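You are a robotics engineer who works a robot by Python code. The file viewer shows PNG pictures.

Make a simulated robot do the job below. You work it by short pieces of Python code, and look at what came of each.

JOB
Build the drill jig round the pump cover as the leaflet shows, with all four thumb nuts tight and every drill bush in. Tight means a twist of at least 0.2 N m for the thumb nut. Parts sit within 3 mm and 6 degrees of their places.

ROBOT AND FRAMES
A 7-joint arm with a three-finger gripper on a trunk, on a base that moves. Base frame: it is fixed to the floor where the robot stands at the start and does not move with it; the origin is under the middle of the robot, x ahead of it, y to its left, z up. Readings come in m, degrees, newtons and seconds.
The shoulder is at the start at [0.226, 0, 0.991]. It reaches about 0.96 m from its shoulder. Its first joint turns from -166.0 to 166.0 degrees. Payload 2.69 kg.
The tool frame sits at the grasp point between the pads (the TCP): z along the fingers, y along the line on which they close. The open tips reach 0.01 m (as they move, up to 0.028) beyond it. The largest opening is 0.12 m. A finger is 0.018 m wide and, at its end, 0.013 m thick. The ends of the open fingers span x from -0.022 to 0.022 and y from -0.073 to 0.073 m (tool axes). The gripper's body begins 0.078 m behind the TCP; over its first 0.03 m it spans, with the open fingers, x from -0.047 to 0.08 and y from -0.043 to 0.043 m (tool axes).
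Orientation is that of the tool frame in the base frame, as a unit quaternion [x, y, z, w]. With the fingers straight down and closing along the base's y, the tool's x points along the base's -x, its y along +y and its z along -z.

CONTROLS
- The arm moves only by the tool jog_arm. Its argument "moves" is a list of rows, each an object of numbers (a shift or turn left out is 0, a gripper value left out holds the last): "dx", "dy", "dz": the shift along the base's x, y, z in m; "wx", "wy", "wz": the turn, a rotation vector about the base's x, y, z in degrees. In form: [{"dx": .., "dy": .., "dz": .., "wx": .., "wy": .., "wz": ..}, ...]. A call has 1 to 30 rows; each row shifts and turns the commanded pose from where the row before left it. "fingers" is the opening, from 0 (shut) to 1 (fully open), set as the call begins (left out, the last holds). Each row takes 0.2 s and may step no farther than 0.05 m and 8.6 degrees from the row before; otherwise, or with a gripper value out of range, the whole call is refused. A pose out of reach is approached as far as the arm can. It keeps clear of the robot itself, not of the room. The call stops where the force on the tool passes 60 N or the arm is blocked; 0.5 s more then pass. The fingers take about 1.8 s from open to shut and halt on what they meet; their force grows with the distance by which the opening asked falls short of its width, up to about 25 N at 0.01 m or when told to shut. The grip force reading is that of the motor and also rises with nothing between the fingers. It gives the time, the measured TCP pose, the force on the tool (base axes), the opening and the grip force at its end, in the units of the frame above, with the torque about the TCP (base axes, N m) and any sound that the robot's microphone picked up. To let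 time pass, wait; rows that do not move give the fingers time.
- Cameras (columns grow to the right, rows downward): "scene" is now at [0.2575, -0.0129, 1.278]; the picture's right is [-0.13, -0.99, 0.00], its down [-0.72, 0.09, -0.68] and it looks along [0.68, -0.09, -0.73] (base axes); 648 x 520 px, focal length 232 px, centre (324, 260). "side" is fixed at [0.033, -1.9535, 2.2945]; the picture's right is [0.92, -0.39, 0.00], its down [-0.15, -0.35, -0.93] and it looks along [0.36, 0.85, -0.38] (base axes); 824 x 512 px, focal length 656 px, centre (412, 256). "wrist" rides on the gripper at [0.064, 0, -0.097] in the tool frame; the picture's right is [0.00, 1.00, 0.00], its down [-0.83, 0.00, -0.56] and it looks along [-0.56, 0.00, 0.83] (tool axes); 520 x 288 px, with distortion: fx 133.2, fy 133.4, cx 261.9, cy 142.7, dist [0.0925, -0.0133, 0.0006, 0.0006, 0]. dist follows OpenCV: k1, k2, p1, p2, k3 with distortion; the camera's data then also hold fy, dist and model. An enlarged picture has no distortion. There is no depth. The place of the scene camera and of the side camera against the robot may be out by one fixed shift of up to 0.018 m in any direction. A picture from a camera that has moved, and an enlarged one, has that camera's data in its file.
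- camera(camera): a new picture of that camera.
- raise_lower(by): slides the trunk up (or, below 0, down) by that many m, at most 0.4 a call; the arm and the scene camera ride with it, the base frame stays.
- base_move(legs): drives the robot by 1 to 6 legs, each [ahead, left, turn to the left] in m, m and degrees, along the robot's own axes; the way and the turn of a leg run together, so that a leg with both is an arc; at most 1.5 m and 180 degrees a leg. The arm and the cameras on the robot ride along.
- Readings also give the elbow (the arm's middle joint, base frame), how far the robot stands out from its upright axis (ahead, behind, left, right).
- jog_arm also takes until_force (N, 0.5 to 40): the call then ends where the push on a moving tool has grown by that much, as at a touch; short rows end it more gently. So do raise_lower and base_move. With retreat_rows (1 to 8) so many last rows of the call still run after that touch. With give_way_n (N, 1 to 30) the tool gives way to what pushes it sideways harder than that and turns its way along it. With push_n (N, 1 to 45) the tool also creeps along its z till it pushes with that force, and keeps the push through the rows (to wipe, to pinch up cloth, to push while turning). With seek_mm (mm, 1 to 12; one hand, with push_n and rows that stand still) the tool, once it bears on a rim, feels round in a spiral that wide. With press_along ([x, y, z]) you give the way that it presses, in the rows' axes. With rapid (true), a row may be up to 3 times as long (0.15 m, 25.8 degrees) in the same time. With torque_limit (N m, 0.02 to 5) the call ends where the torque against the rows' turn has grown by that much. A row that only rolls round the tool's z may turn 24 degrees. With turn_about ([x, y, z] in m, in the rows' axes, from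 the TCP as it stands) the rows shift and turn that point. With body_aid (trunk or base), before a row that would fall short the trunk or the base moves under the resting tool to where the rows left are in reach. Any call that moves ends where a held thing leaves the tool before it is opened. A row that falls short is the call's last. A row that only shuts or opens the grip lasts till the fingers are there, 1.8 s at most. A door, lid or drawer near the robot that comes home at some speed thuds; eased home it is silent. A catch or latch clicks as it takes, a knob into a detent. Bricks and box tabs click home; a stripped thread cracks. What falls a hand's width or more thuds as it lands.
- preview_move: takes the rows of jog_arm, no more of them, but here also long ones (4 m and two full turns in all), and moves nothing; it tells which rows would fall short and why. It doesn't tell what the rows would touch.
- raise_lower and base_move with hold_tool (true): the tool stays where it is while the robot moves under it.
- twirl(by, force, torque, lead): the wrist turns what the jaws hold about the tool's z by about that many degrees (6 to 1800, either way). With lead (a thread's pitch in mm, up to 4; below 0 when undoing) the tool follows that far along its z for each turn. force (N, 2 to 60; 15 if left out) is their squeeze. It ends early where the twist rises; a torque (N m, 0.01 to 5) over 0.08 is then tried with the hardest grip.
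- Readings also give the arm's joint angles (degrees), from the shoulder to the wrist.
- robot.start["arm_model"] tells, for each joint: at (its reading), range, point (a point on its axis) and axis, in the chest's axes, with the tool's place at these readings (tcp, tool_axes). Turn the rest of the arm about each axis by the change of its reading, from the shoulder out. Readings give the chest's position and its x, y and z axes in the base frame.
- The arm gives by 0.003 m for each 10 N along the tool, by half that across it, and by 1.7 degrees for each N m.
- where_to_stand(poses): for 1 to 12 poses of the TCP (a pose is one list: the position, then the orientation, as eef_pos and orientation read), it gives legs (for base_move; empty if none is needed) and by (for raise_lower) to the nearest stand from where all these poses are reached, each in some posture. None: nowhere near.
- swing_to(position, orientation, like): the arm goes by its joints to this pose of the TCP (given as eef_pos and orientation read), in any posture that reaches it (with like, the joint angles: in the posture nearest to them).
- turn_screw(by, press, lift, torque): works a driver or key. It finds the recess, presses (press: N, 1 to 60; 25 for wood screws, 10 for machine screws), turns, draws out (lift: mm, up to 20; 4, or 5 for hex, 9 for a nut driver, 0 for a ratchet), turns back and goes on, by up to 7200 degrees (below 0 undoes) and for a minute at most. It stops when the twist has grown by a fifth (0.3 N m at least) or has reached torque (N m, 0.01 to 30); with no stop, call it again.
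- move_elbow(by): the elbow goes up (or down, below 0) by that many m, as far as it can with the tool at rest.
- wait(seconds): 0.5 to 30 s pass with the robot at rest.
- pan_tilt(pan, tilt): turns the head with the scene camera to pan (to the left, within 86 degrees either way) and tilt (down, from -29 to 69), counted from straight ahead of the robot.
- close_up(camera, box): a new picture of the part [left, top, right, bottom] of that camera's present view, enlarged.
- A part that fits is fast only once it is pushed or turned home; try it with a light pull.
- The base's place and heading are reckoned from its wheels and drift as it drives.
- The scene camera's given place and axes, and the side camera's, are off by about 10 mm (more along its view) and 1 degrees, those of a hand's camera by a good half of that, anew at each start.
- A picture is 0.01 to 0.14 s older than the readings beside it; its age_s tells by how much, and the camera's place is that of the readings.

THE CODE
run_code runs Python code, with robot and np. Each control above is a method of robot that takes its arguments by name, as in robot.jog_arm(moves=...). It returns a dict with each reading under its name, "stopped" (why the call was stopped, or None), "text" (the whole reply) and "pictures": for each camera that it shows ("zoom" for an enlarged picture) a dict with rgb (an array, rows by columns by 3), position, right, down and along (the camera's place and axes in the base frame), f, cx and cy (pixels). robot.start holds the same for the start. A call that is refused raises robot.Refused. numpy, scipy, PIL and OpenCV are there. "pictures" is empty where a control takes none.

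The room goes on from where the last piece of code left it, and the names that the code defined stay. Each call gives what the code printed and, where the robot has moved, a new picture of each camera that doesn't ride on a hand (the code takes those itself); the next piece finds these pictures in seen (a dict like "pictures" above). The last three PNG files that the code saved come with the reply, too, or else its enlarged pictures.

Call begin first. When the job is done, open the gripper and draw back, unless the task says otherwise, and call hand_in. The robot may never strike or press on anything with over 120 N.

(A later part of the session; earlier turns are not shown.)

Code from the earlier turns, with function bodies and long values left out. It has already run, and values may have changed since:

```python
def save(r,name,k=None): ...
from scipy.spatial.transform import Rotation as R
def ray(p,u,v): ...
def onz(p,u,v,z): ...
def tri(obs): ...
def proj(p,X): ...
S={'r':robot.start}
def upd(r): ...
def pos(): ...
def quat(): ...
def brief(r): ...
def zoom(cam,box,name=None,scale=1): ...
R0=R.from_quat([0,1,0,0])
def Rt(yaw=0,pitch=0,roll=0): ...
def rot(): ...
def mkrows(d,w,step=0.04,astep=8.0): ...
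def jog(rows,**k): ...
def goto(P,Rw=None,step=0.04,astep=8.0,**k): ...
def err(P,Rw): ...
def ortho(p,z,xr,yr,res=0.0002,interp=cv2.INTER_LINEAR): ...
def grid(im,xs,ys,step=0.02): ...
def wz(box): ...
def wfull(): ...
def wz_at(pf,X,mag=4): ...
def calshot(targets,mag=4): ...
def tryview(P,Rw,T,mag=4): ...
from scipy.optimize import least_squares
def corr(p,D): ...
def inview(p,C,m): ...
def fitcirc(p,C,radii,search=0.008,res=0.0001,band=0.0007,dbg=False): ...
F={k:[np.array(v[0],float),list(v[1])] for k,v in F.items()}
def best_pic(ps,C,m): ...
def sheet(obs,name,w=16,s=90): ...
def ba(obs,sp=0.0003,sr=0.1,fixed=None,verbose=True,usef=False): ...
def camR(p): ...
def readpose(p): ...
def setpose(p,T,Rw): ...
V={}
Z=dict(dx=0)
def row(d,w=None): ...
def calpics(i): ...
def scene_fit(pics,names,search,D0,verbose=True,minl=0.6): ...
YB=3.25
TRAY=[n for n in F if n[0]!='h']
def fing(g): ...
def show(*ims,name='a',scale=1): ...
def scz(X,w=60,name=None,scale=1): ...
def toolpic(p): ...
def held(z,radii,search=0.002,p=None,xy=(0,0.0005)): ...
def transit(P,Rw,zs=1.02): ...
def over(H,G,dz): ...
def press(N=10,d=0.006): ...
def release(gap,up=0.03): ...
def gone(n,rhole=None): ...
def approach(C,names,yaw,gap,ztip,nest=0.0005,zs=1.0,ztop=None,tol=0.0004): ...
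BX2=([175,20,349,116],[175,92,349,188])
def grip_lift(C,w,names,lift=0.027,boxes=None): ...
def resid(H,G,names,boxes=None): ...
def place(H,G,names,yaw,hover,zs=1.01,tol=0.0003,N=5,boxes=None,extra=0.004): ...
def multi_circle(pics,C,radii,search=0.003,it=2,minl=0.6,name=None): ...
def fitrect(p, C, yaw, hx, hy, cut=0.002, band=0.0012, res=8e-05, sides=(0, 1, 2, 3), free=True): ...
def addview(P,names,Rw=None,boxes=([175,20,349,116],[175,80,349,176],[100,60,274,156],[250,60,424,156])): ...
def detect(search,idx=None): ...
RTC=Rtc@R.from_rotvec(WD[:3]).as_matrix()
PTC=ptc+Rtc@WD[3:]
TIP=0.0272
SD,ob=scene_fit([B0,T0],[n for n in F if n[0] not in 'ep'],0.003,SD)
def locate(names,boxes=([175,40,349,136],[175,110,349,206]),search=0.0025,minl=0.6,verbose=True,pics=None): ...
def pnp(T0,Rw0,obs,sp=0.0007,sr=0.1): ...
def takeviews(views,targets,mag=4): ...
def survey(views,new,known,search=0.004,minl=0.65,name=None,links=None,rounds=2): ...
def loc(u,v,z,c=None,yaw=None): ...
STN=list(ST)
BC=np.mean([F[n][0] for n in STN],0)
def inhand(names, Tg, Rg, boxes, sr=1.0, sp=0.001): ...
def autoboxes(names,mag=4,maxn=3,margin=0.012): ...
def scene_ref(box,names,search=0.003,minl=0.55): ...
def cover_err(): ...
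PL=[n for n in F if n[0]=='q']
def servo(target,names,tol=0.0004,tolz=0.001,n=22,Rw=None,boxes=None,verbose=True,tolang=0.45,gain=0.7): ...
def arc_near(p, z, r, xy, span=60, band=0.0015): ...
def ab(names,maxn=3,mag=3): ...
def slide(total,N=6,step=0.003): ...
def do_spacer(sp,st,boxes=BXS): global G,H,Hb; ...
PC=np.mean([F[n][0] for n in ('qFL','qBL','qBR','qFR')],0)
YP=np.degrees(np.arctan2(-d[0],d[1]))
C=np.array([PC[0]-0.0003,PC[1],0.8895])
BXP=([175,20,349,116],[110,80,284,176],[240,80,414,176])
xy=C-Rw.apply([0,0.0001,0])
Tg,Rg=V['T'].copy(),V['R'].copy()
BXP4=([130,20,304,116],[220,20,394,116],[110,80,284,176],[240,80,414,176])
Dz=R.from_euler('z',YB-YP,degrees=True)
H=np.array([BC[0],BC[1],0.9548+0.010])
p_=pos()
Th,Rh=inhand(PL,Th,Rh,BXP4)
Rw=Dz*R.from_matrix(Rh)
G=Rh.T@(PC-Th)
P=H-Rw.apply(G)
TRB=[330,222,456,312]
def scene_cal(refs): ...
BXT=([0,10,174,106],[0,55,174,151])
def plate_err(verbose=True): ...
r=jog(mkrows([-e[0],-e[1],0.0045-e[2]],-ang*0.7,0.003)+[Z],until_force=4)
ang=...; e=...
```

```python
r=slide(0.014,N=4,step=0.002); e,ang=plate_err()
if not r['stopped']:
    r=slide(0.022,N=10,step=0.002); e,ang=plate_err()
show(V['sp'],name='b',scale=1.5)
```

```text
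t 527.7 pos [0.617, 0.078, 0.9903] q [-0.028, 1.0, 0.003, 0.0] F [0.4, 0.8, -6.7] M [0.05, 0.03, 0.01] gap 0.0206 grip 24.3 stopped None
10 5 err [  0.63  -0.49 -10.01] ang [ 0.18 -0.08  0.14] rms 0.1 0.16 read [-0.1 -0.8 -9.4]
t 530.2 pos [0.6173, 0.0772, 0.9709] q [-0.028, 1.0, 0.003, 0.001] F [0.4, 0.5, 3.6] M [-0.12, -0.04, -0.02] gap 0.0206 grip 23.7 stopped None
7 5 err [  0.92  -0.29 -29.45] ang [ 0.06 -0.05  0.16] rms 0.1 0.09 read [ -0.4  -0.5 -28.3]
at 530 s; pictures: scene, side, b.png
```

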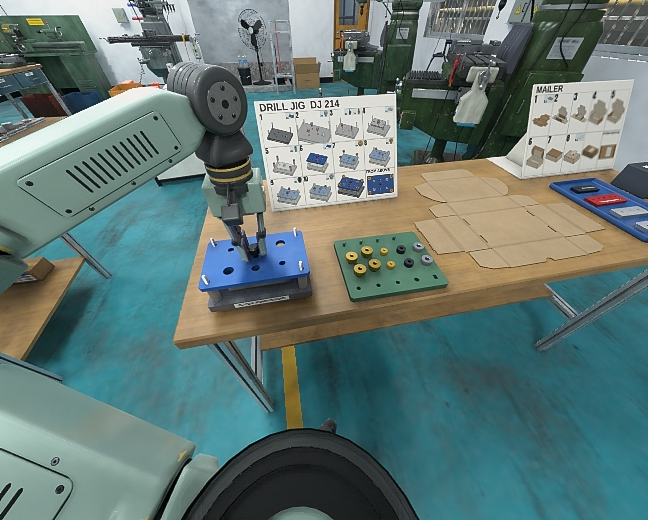

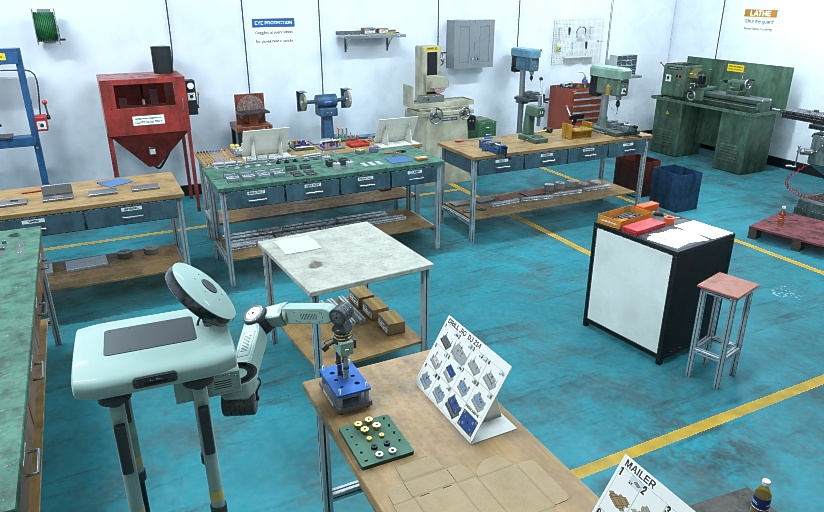

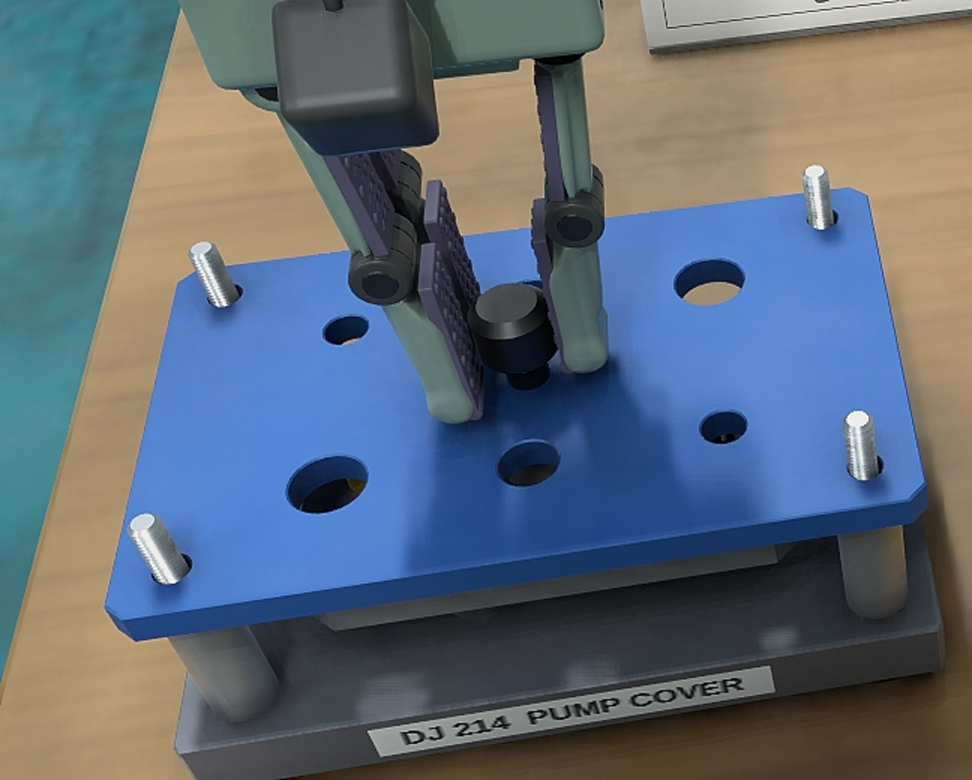

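```python
release(0.032,0.06)
PL2=[]
for n in PL:
    if n in ('qFL','qBL','qBR','qFR'): continue
    X=Dz.apply(F[n][0]-PC)+[BC[0],BC[1],0.9365]; F['r'+n[1:]]=[X,list(F[n][1])]; PL2.append('r'+n[1:])
jog([Z],fingers=fing(0.11))
tg=[F[n][0] for n in PL2+STN]
VQ=takeviews([([0.60,0.08,1.06],Rt(0)),([0.67,0.08,1.04],Rt(0)),([0.62,0.02,1.05],Rt(90)),([0.62,0.13,1.04],Rt(90)),([0.64,0.08,1.05],Rt(170)),([0.58,0.08,1.04],Rt(170))],tg,mag=4)
ob=survey(VQ,PL2,STN,search=0.002,name='a')
JIG=STN+PL2
def clearance(C,yaw,gap,others):
    Rm=Rt(yaw).as_matrix()[:2,:2]; m=1
    for X,r in others:
        d=Rm.T@(np.asarray(X)[:2]-np.asarray(C)[:2])
        for x0,x1,y0,y1 in [(-0.0095,0.0095,-gap/2-0.0135,-gap/2),(-0.0225,0.0225,gap/2,gap/2+0.0135)]:
            m=min(m,np.hypot(max(x0-d[0],0,d[0]-x1),max(y0-d[1],0,d[1]-y1))-r)
    return m
RAD={'nut':0.014,'sb':0.009,'mb':0.011,'lb':0.013}
def tray_others(n): return [(F[k][0],RAD[k[:-1]]) for k in TRAY if k!=n and k[:-1] in RAD]
for n in ('nut1','nut2','nut3','nut4'):
    print(n,{y:round(clearance(F[n][0],y,0.035,tray_others(n))*1000) for y in range(-60,200,10)})
```

```text
rsL [645.46 131.78 936.28] [12.33] [0.02, 0.07, 0.08, 0.06, 0.06, 0.05]
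rsR [591.44  24.57 936.46] [12.15] [0.02, 0.03, 0.02, 0.05, 0.09]
rlL [585.47 128.31 936.52] [20.39] [0.09, 0.05, 0.1, 0.06, 0.01, 0.04]
rlR [651.33  27.97 936.29] [20.32] [0.05, 0.03, 0.15, 0.1, 0.04]
rmF [585.41  76.31 936.5 ] [16.32] [0.06, 0.15, 0.01, 0.03, 0.07, 0.03]
rmB [651.46  80.04 936.28] [16.39] [0.1, 0.05, 0.06, 0.02, 0.05, 0.13]
sFL [561.61 163.65 954.8 ] [5.57] [0.05, 0.05, 0.05, 0.03, 0.06]
sBL [665.44 169.55 954.8 ] [5.56] [0.06, 0.05, 0.1, 0.02, 0.08, 0.02]
sBR [675.42  -6.17 954.8 ] [5.57] [0.02, 0.15, 0.02, 0.01]
sFR [571.59 -12.06 954.8 ] [5.59] [0.12, 0.02, 0.05, 0.05]
nut1 {-60: -4, -50: -7, -40: -9, -30: -5, -20: 0, -10: -5, 0: -7, 10: -6, 20: -6, 30: -7, 40: -6, 50: -2, 60: 4, 70: 1, 80: -3, 90: -3, 100: -2, 110: -2, 120: -3, 130: -1, 140: -4, 150: -8, 160: -13, 170: -10, 180: -8, 190: -6}
nut2 {-60: -3, -50: -1, -40: 3, -30: 8, -20: 4, -10: 0, 0: -3, 10: -2, 20: -2, 30: -2, 40: -3, 50: -2, 60: -7, 70: -9, 80: -5, 90: -3, 100: -2, 110: -2, 120: -4, 130: -7, 140: -9, 150: -5, 160: -8, 170: -7, 180: -4, 190: -2}
nut3 {-60: -3, -50: -6, -40: -5, -30: -8, -20: -13, -10: -10, 0: -8, 10: -6, 20: -6, 30: -7, 40: -9, 50: -13, 60: -9, 70: -5, 80: -1, 90: 1, 100: 1, 110: 0, 120: 0, 130: 1, 140: -4, 150: -5, 160: -2, 170: -5, 180: -7, 190: -6}
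nut4 {-60: 0, -50: 3, -40: 1, -30: -4, -20: -8, -10: -7, 0: -4, 10: -2, 20: -2, 30: -2, 40: -4, 50: -8, 60: -8, 70: -4, 80: -1, 90: 1, 100: 1, 110: 0, 120: -3, 130: -6, 140: -5, 150: -2, 160: 2, 170: 0, 180: -3, 190: -2}
at 546 s; pictures: scene, side, a.png
```

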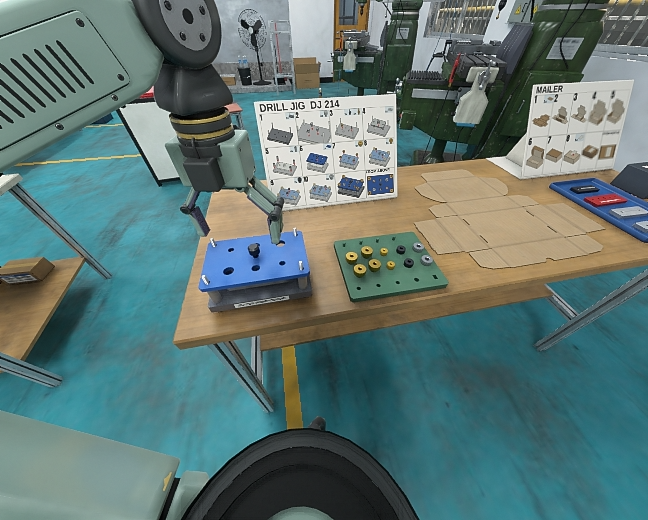

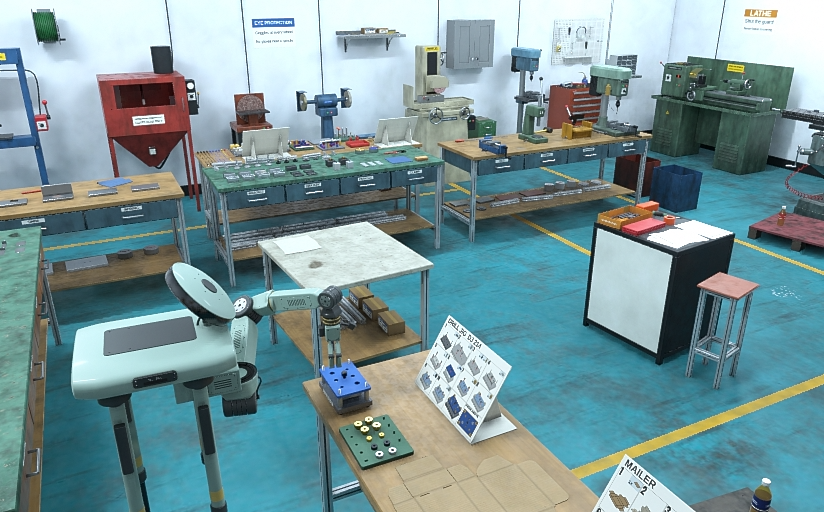

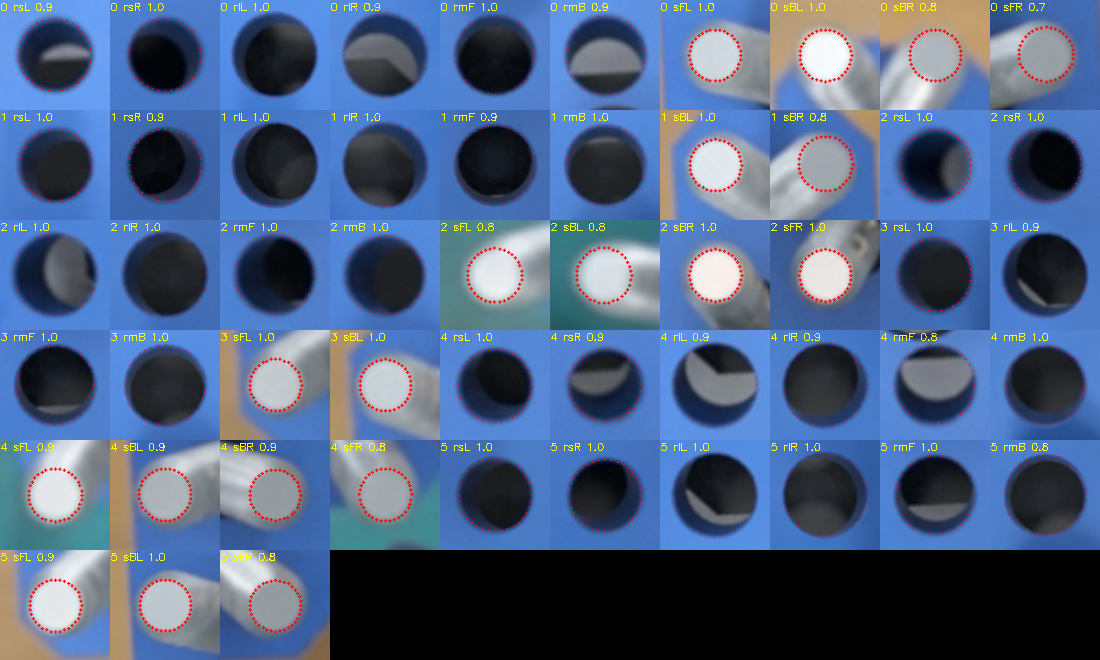

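```python
def approach(C,names,yaw,gap,ztip,nest=0.0003,zs=1.0,ztop=None,tol=0.0004,nx=-0.0002,boxes=None):
    C=np.asarray(C); ztop=C[2] if ztop is None else ztop
    Rw=Rt(yaw); g=np.array([nx,nest,0]); xy=C-Rw.apply(g); boxes=boxes or BX2
    transit([xy[0],xy[1],ztop+TIP+0.03],Rw,zs)
    jog([Z],fingers=fing(gap))
    servo([xy[0],xy[1],ztop+TIP+0.006],names,Rw=Rw,tol=0.0007,tolz=0.002,boxes=boxes)
    dz=ztip+TIP+0.001-V['T'][2]
    r=jog(mkrows([0,0,dz],[0,0,0],0.004),until_force=3)
    if r['stopped']: brief(r); return None
    return servo([xy[0],xy[1],ztip+TIP],names,Rw=Rw,tol=tol,tolz=0.0008,boxes=boxes)
def goto_yaw(P,yaw):
    # turn by the yaw angle itself (never the short way round through the joint limit)
    y0=(rot()*R0.inv()).as_euler('zyx',degrees=True)[0]
    if y0<-90: y0+=360
    n=int(np.ceil(abs(yaw-y0)/120)) or 1; p0=pos()
    for k in range(1,n+1): goto(p0+(np.asarray(P)-p0)*k/n,Rt(y0+(yaw-y0)*k/n))
jog([Z],fingers=fing(0.045))
C=F['nut2'][0].copy()
goto_yaw([C[0],C[1],1.04],-30)
e=approach(C,TRAY,-30,0.036,0.8715,nest=0.0001,zs=1.03)
show(*V['ps'],name='b',scale=1.5)
assert e is not None and np.hypot(*e[:2])<0.0008
g=grip_lift(C,0.028,TRAY,lift=0.03,boxes=BX2); gone('nut2')
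p=wz([200,95,324,164]); o=held(g[2],F['nut2'][1],p=p)
show(p,name='a',scale=2)
```

```text
servo 3 [ -0.3   0.6 -22.1]/7 [ 0.3 -1.8 -1.1]/7 [-0.5 -0.2 -0.9]/7 w [0.15 0.17 0.03] ['nut1', 'nut2', 'nut3', 'sb1', 'mb2', 'ebt1', 'ebt2']
servo 8 [ 0.9 -0.1  0.1]/4 [-0.   1.   0.1]/4 [-0.3  0.   0.1]/4 w [ 0.14  0.28 -0.04] ['nut1', 'nut2', 'nut3', 'ebt1']
t 564.8 pos [0.6384, -0.1315, 0.9] q [0.26, 0.966, 0.0, 0.002] F [-0.1, -0.2, -0.3] M [0.02, 0.0, -0.02] gap 0.0269 grip 22.9 stopped None
part top in tool [-0.0005 -0.0439 12.0417]
t 567.4 pos [0.6376, -0.1328, 0.9288] q [0.26, 0.966, 0.0, 0.002] F [0.4, 0.4, -1.2] M [-0.06, 0.02, 0.0] gap 0.0269 grip 22.9 stopped None
held [-0.4396  0.2738 12.0417] [27.2472  9.6741] 0.81 0.44
at 567 s; pictures: scene, side, b.png, a.png
```

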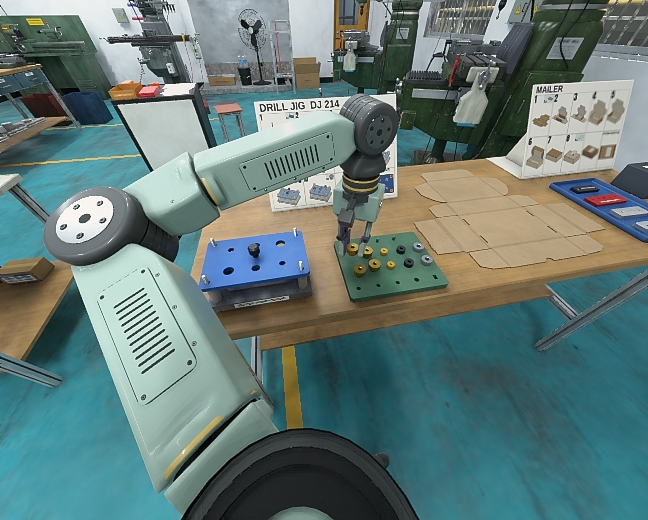

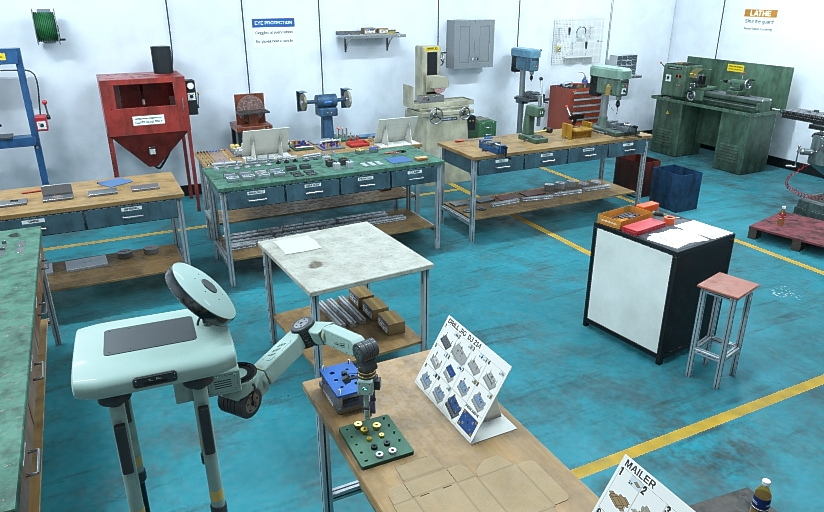

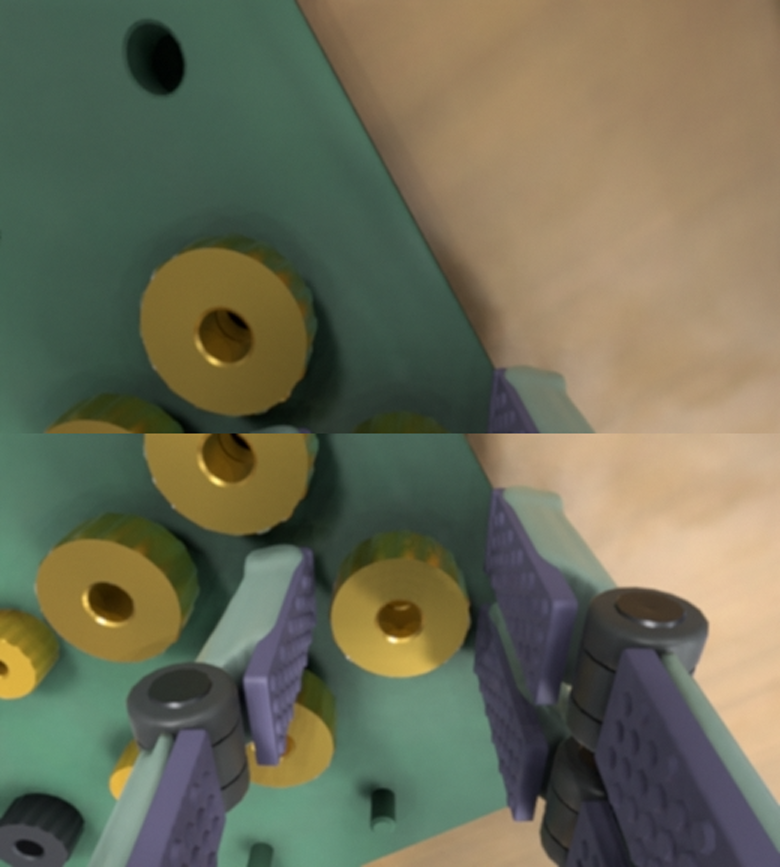

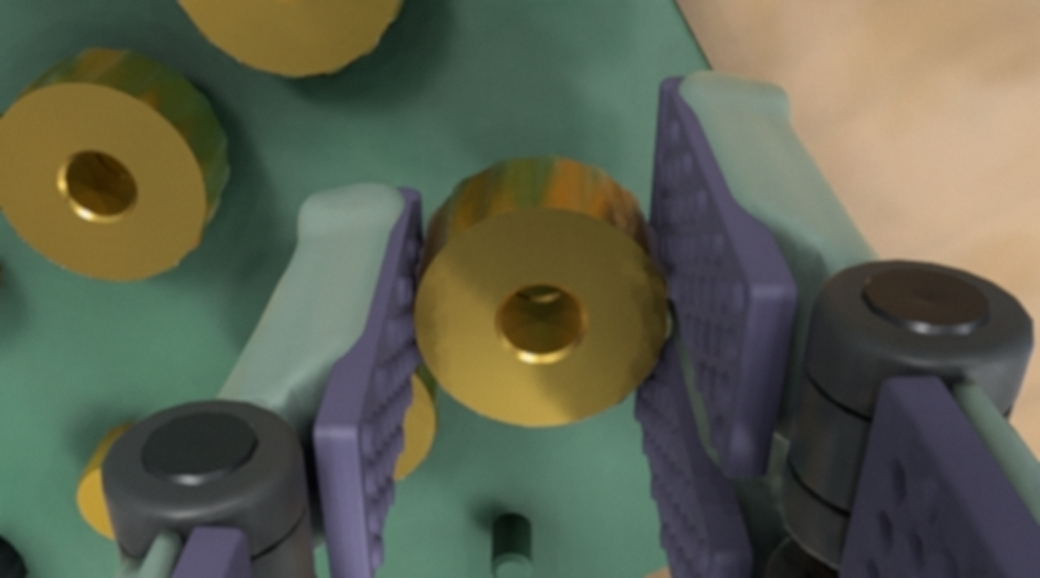

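```python
def nut_to(st,G,yaw=183):
    H=F[st][0].copy(); Rw=Rt(yaw); P=H-Rw.apply(G)
    p_=pos(); goto([p_[0],p_[1],1.03],None,step=0.03); goto_yaw([P[0],P[1],1.03],yaw); goto(P+[0,0,0.016],Rw,step=0.01)
    names=[n for n in JIG]; near=sorted(names,key=lambda n:np.linalg.norm(F[n][0][:2]-H[:2]))
    bx=autoboxes([n for n in near if n!=st],3,4)
    e=servo(over(H,G,0.010),names,Rw=Rw,tol=0.0008,tolz=0.002,boxes=bx,tolang=0.35)
    e=servo(over(H,G,0.003),[n for n in names if n!=st],Rw=Rw,tol=0.0003,boxes=bx,tolang=0.3); print(V['e']*1000)
    return H,bx,e
G=np.array([o['X'][0],o['X'][1]-0.0001,g[2]+0.021])
H,bx,e=nut_to('sBR',G); print(S['r']['joint angles'])
assert np.hypot(*e[:2])<0.0007
NJ=[n for n in JIG if n!='sBR']
r=slide(0.024,N=4,step=0.0015); e=resid(H,G,NJ,bx)
show(*V['ps'],name='a'); zs=scz(H,50,'c',1.5)
```

```text
servo 2 [-0.8 -1.2 -5.2]/6 [-0.8 -0.1 -0.8]/6 w [-0.12 -0.06  0.11] ['sFL', 'sBL', 'sFR', 'rsL', 'rlL', 'rmB']
servo 4 [ 0.1 -0.3 -0.6]/6 [ 0.4  0.7 -0.5]/7 [ 0.1 -0.2 -0.3]/6 w [-0.12 -0.04  0.09] ['sFL', 'sBL', 'sFR', 'rsL', 'rlL', 'rmB']
[0.0274 0.0769 0.0799 0.0759 0.1062 0.1333]
[-56.4, 113.3, 73.1, 102.7, 63.3, 100.1, -55.2]
stopped: stopped in row 12: the force on the tool changed by as much as was asked; the commanded pose now lies on the row's line, as far along as the tool got
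t 581.6 pos [0.6741, -0.0069, 0.9755] q [1.0, 0.026, -0.002, -0.002] F [-1.4, 2.6, -0.2] M [0.08, 0.12, -0.01] gap 0.0269 grip 23.1 stopped stopped in row 12: the force on the tool changed by as much as was asked; the commanded pose now lies on the row's line, as far along as the tool got
part-hole mm [ -0.34   0.17 -13.82] ['sFL', 'sFR', 'rsL', 'rsR', 'rlL', 'rmF', 'rmB']
at 582 s; pictures: scene, side, a.png, c.png
```

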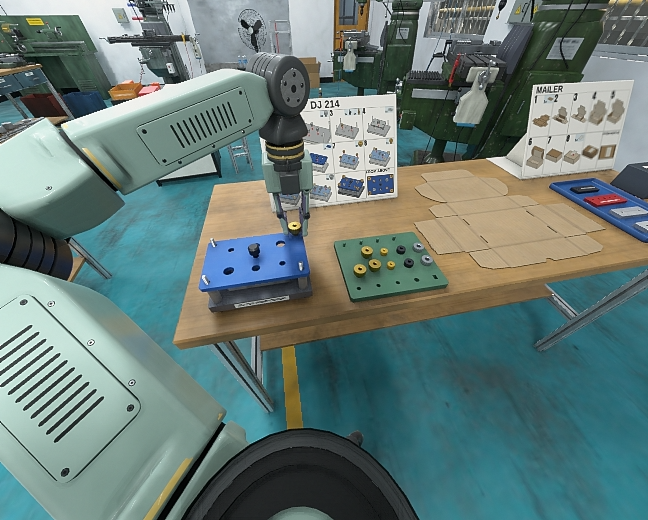

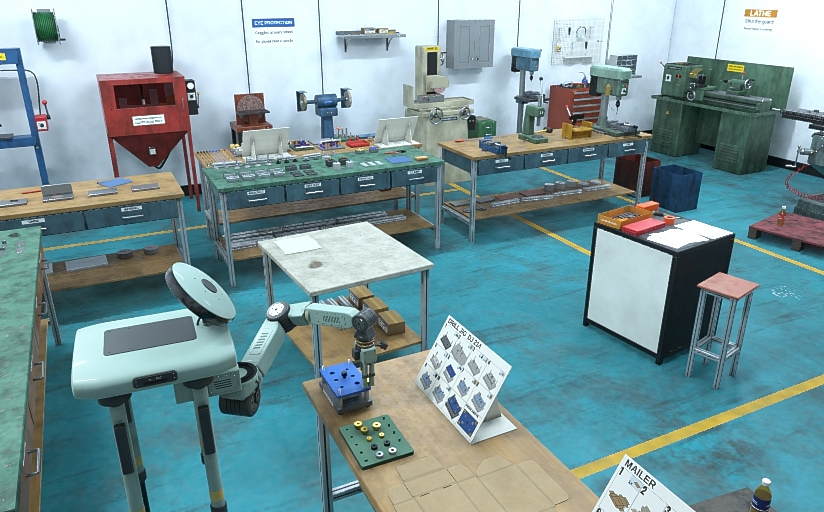

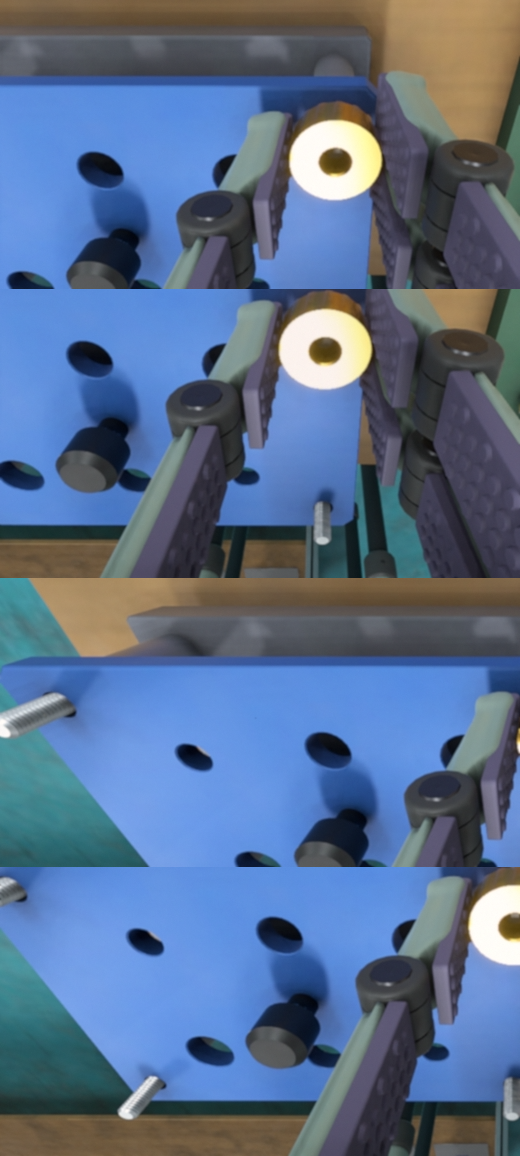

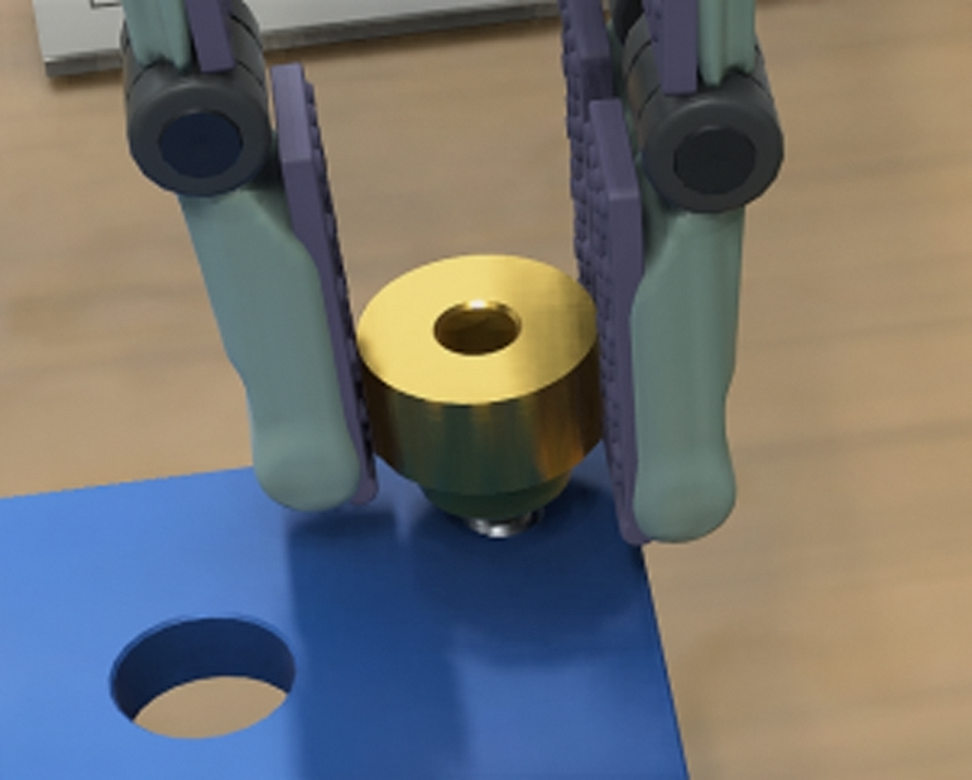

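```python
r=jog([row([-0.0002,0.0004,0]),Z,Z,Z]); brief(r)
r=upd(robot.twirl(by=360,force=15,torque=0.3,lead=1.25)); print(r['text'])
zs=scz(H,50,'c',1.5); show(wfull(),name='a',scale=2)
```

```text
t 582.4 pos [0.6748, -0.0064, 0.9761] q [1.0, 0.026, -0.001, -0.003] F [-1.7, 2.4, -1.0] M [0.1, 0.08, 0.01] gap 0.0269 grip 23.5 stopped None
t: 599.7
eef_pos: [0.6751, -0.0064, 0.9754]
orientation: [-0.027, 1.0, 0.002, -0.004]
force: [-0.3, 0.8, -0.2]
mean force: [0.02, -0.1, 0.17]
moment: [0.01, 0.01, -0.02]
finger_gap: 0.0398
grip_force: 0.0
joint angles: [-50.5, 97.6, 63.6, 104.1, 74.9, 113.6, 118.4]
elbow: [0.4788, 0.2542, 1.0597]
trunk travel left (down, up): [-0.574, 0.039]
robot x, y, heading: [0.0014, 0.0038, -0.4]
stands out: [0.727, 0.306, 0.327, 0.306]
chest position: [0.1263, 0.0, 0.9963]
chest axes: [[1.0, 0.0, 0.0], [0.0, 1.0, 0.0], [0.0, 0.0, 1.0]]
head pan, tilt: [-7.3, 46.9]
fingers rolled: 360.0
strokes: 3
at 600 s; pictures: scene, side, c.png, a.png
```

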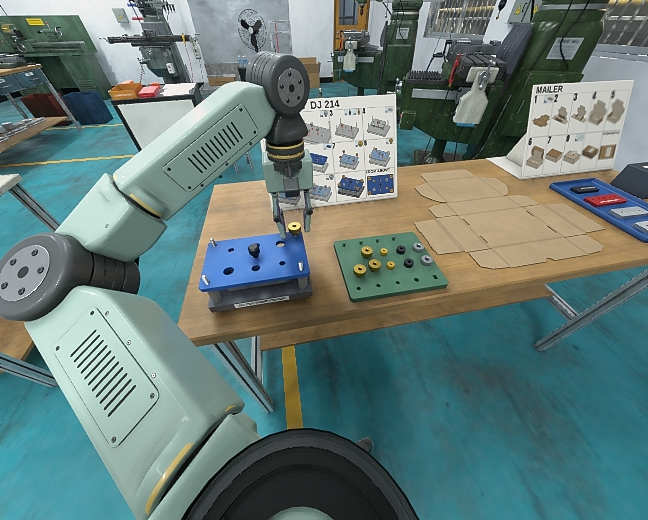

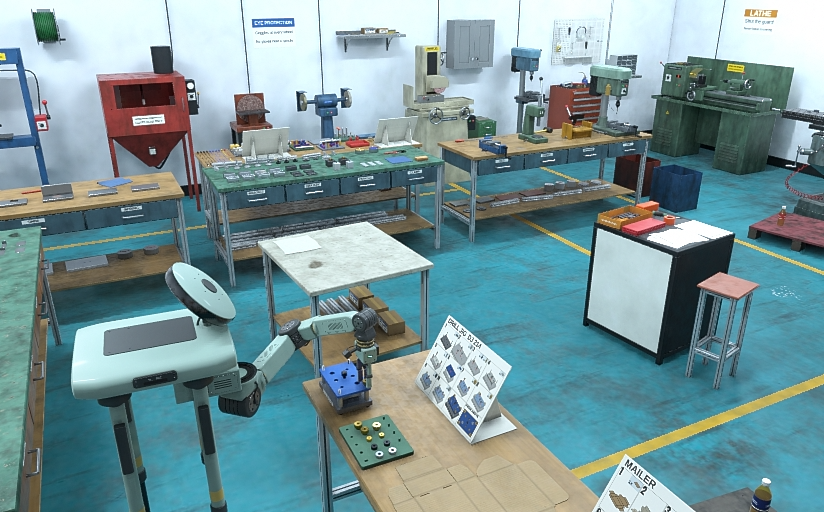

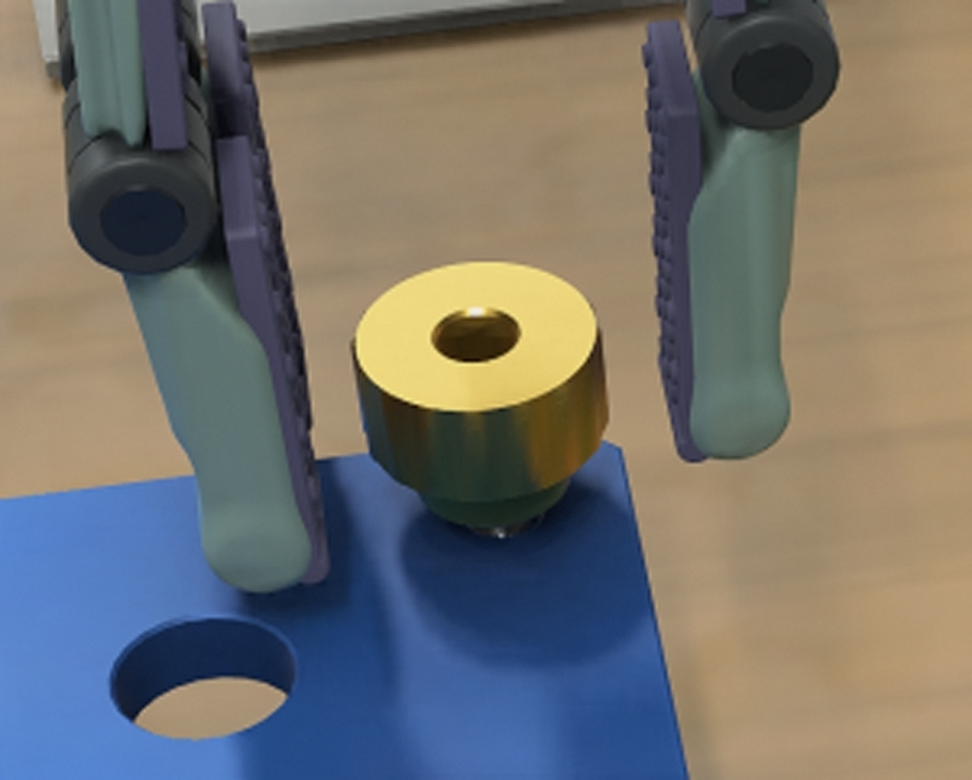

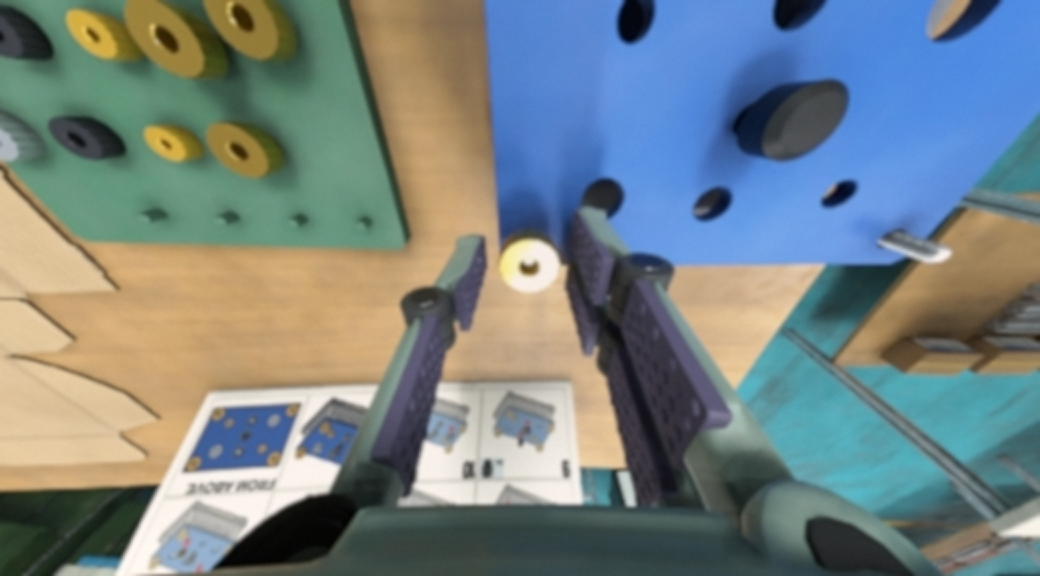

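```python
NR=list(F['nut1'][1])
def nut_height(st,z0=0.958,name=None):
    X=F[st][0]; p,info=scene_ref([184,205,316,311],[n for n in JIG if n!=st]); z=z0; o=None
    for s in (0.006,0.002):
        o=fitcirc(p,[X[0],X[1],z],NR,s,res=0.00012,dbg=True)
        if o is None: return None
        a,d=ray(p,*o['uv']); t=(X[:2]-a[:2])@d[:2]/(d[:2]@d[:2]); Q=a+d*t; z=Q[2]
    print(st,'top',round(z*1000,2),'gap to plate',round((z-0.9364-0.021)*1000,2),'lateral',round(np.linalg.norm(Q[:2]-X[:2])*1000,2),'inl',round(o['inl'],2),len(info)); V['sp']=p
    return z
nut_height('sBR')
r=upd(robot.twirl(by=1500,force=15,torque=0.35,lead=1.25)); print(r['text'])
nut_height('sBR')
zs=scz(H,50,'c',1.5)
```

```text
sBR top 962.44 gap to plate 5.04 lateral 0.1 inl 0.95 8
t: 664.9
eef_pos: [0.6744, -0.0067, 0.9709]
orientation: [0.235, 0.972, 0.006, 0.003]
force: [-0.7, -0.6, -0.5]
mean force: [-0.26, -0.06, -0.19]
moment: [0.0, -0.02, 0.0]
finger_gap: 0.0406
grip_force: 0.1
joint angles: [-49.9, 95.6, 62.7, 105.2, 77.3, 114.8, 147.8]
elbow: [0.4802, 0.2511, 1.0488]
trunk travel left (down, up): [-0.574, 0.039]
robot x, y, heading: [0.0014, 0.0038, -0.4]
stands out: [0.724, 0.306, 0.327, 0.306]
chest position: [0.1263, 0.0, 0.9963]
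chest axes: [[1.0, 0.0, 0.0], [0.0, 1.0, 0.0], [0.0, 0.0, 1.0]]
head pan, tilt: [-7.3, 46.9]
fingers rolled: 1110.0
strokes: 7
sBR top 958.59 gap to plate 1.19 lateral 0.09 inl 0.92 8
at 665 s; pictures: scene, side, c.png
```

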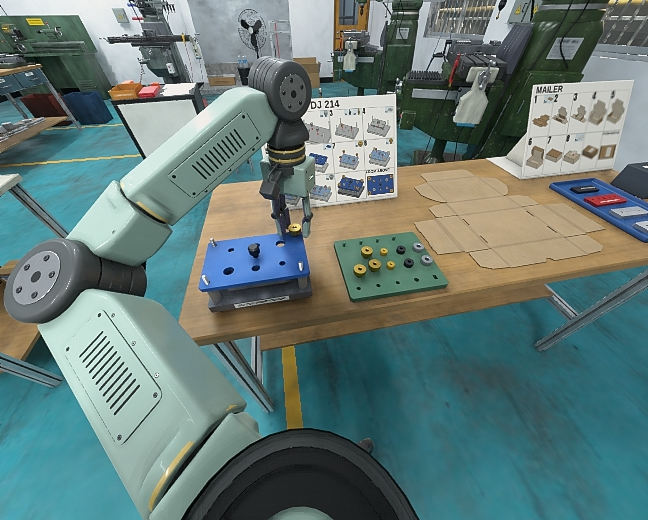

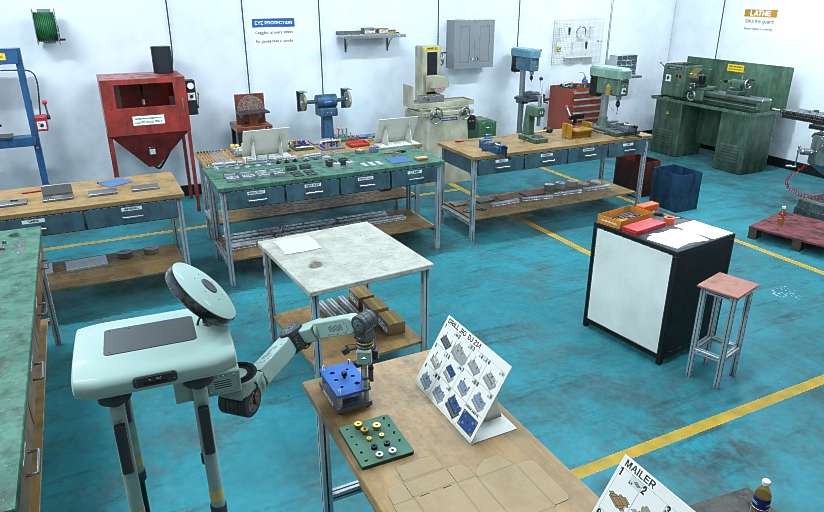

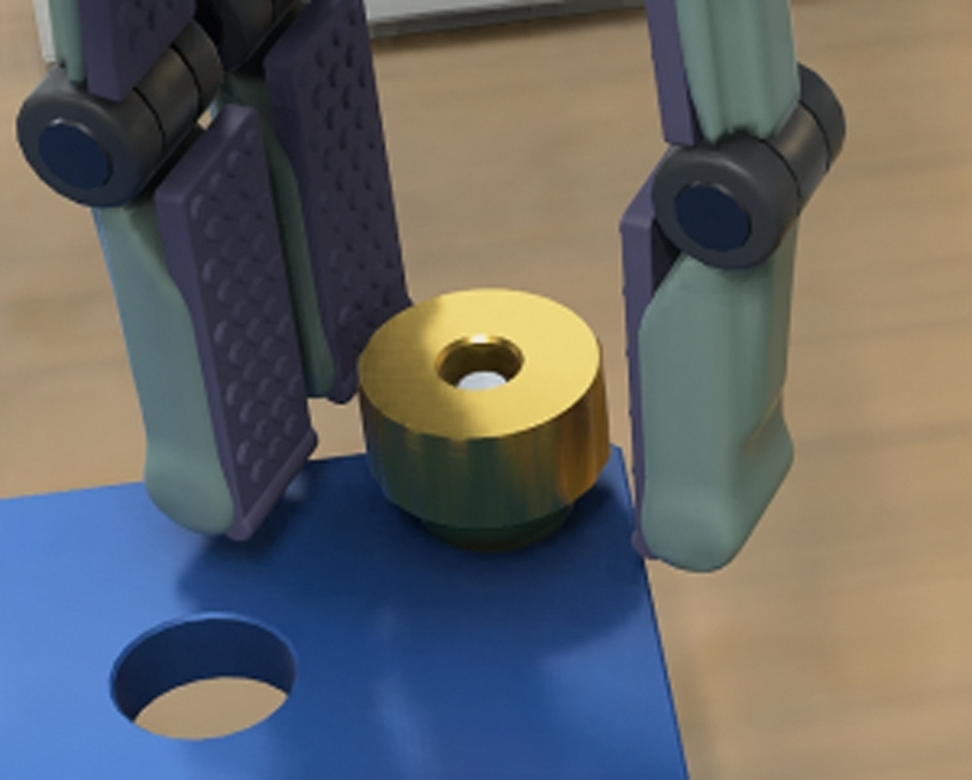

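```python
print(r['stopped'],[k for k in r])
r=upd(robot.move_elbow(by=0.06)); print(r['joint angles'],r['eef_pos'],r['force'])
r=upd(robot.twirl(by=720,force=15,torque=0.35,lead=1.25)); print(r['text'])
nut_height('sBR')
zs=scz(H,50,'c',1.5)
```

```text
None ['stopped', 'text', 't', 'eef_pos', 'orientation', 'force', 'mean force', 'moment', 'finger_gap', 'grip_force', 'joint angles', 'elbow', 'trunk travel left (down, up)', 'robot x, y, heading', 'stands out', 'chest position', 'chest axes', 'head pan, tilt', 'fingers rolled', 'strokes', 'pictures']
[-54.9, 107.2, 71.2, 105.1, 68.8, 103.0, 151.7] [0.6745, -0.0066, 0.9708] [0.2, 1.0, 0.6]
t: 702.5
eef_pos: [0.6753, -0.0066, 0.968]
orientation: [0.797, -0.604, -0.002, -0.006]
force: [-0.1, -0.2, 0.6]
mean force: [0.09, -0.32, 0.04]
moment: [0.04, -0.01, 0.02]
finger_gap: 0.0406
grip_force: 0.1
joint angles: [-54.7, 107.0, 71.4, 104.9, 68.8, 103.2, 18.9]
elbow: [0.4504, 0.2596, 1.1133]
trunk travel left (down, up): [-0.573, 0.04]
robot x, y, heading: [0.0014, 0.0038, -0.4]
stands out: [0.725, 0.306, 0.326, 0.306]
chest position: [0.1257, -0.0007, 0.9954]
chest axes: [[1.0, 0.0, 0.0], [0.0, 1.0, 0.0], [0.0, 0.0, 1.0]]
head pan, tilt: [-7.3, 46.9]
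fingers rolled: 209.0
strokes: 4
stopped: it turns too hard, or the strokes slip, at about 0.32 N m
sBR top 959.3 gap to plate 1.9 lateral 2.08 inl 0.28 8
at 703 s; pictures: scene, side, c.png
```

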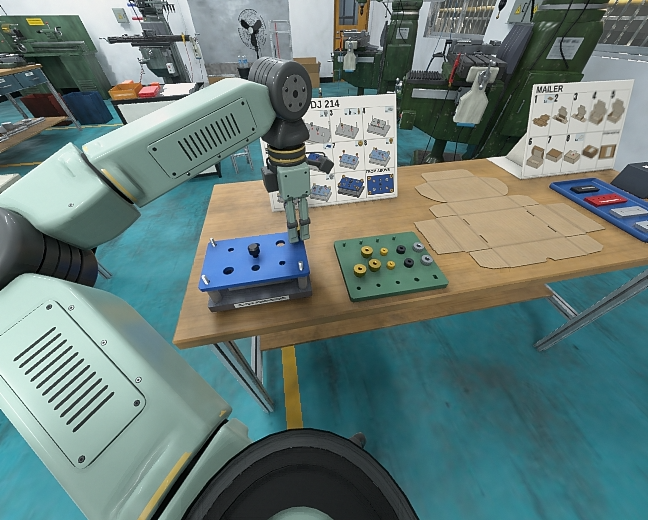

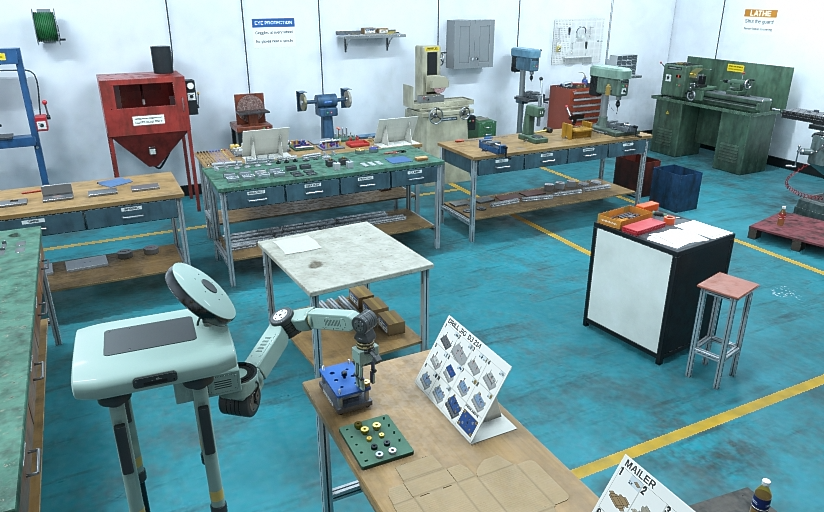

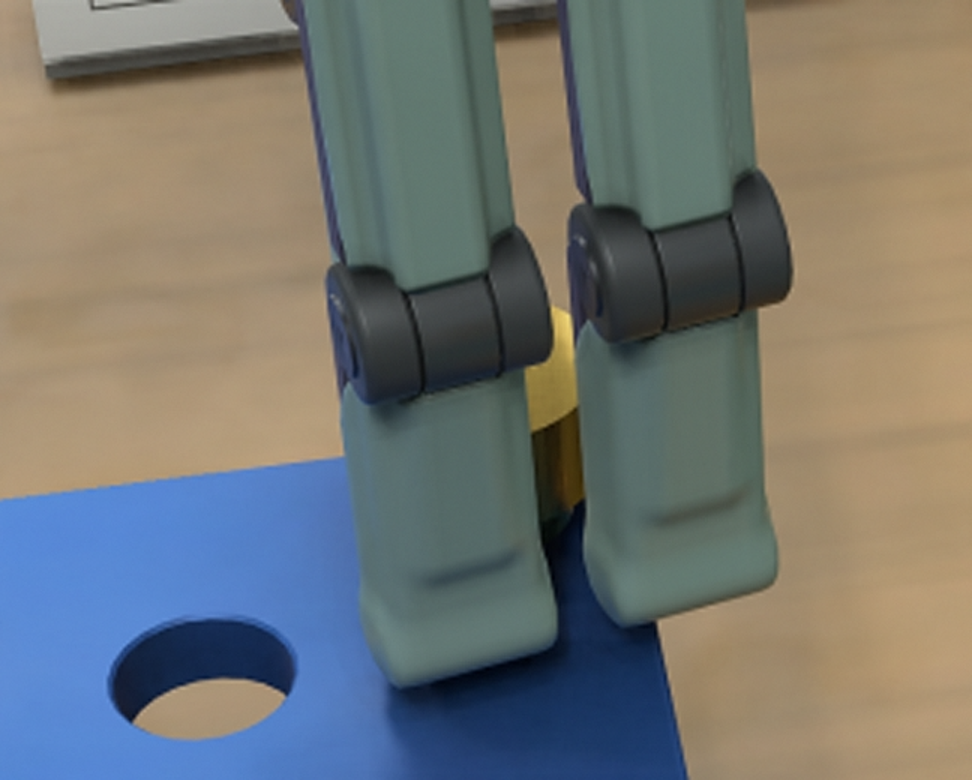

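```python
def yaw_now():
    y=(rot()*R0.inv()).as_euler('zyx',degrees=True)[0]; return y+360 if y<-90 else y
def check_twist(n=4,lim=0.3):
    r=jog([Z],fingers=0); r=jog([Z,Z,Z]); print('grip',r['finger_gap'],r['force'],r['moment']); y0=yaw_now()
    for i in range(n):
        r=jog([dict(wz=-0.5)]*2+[Z,Z,Z]); print(' turned',round(y0-yaw_now(),2),'Mz',r['moment'][2],'F',r['force'])
        if r['moment'][2]>lim: break
    return r
r=check_twist(8)
release(0.04,0.05)
nut_height('sBR'); zs=scz(H,50,'c',1.5)
```

```text
grip 0.0268 [0.4, 0.6, 0.3] [0.01, 0.0, 0.03]
 turned 0.73 Mz 0.17 F [-0.2, 0.4, 0.1]
 turned 1.47 Mz 0.13 F [0.1, 0.6, -0.5]
 turned 2.52 Mz 0.19 F [2.9, -0.4, -0.1]
 turned 3.51 Mz 0.17 F [0.4, 0.0, -0.4]
 turned 4.49 Mz 0.18 F [-0.1, 0.5, -0.5]
 turned 5.62 Mz 0.18 F [-0.8, -2.4, 0.1]
 turned 6.44 Mz 0.2 F [-0.9, -2.7, 2.0]
 turned 7.66 Mz 0.21 F [0.6, -0.7, 3.2]
sBR top 957.78 gap to plate 0.38 lateral 0.1 inl 0.88 8
at 715 s; pictures: scene, side, c.png
```

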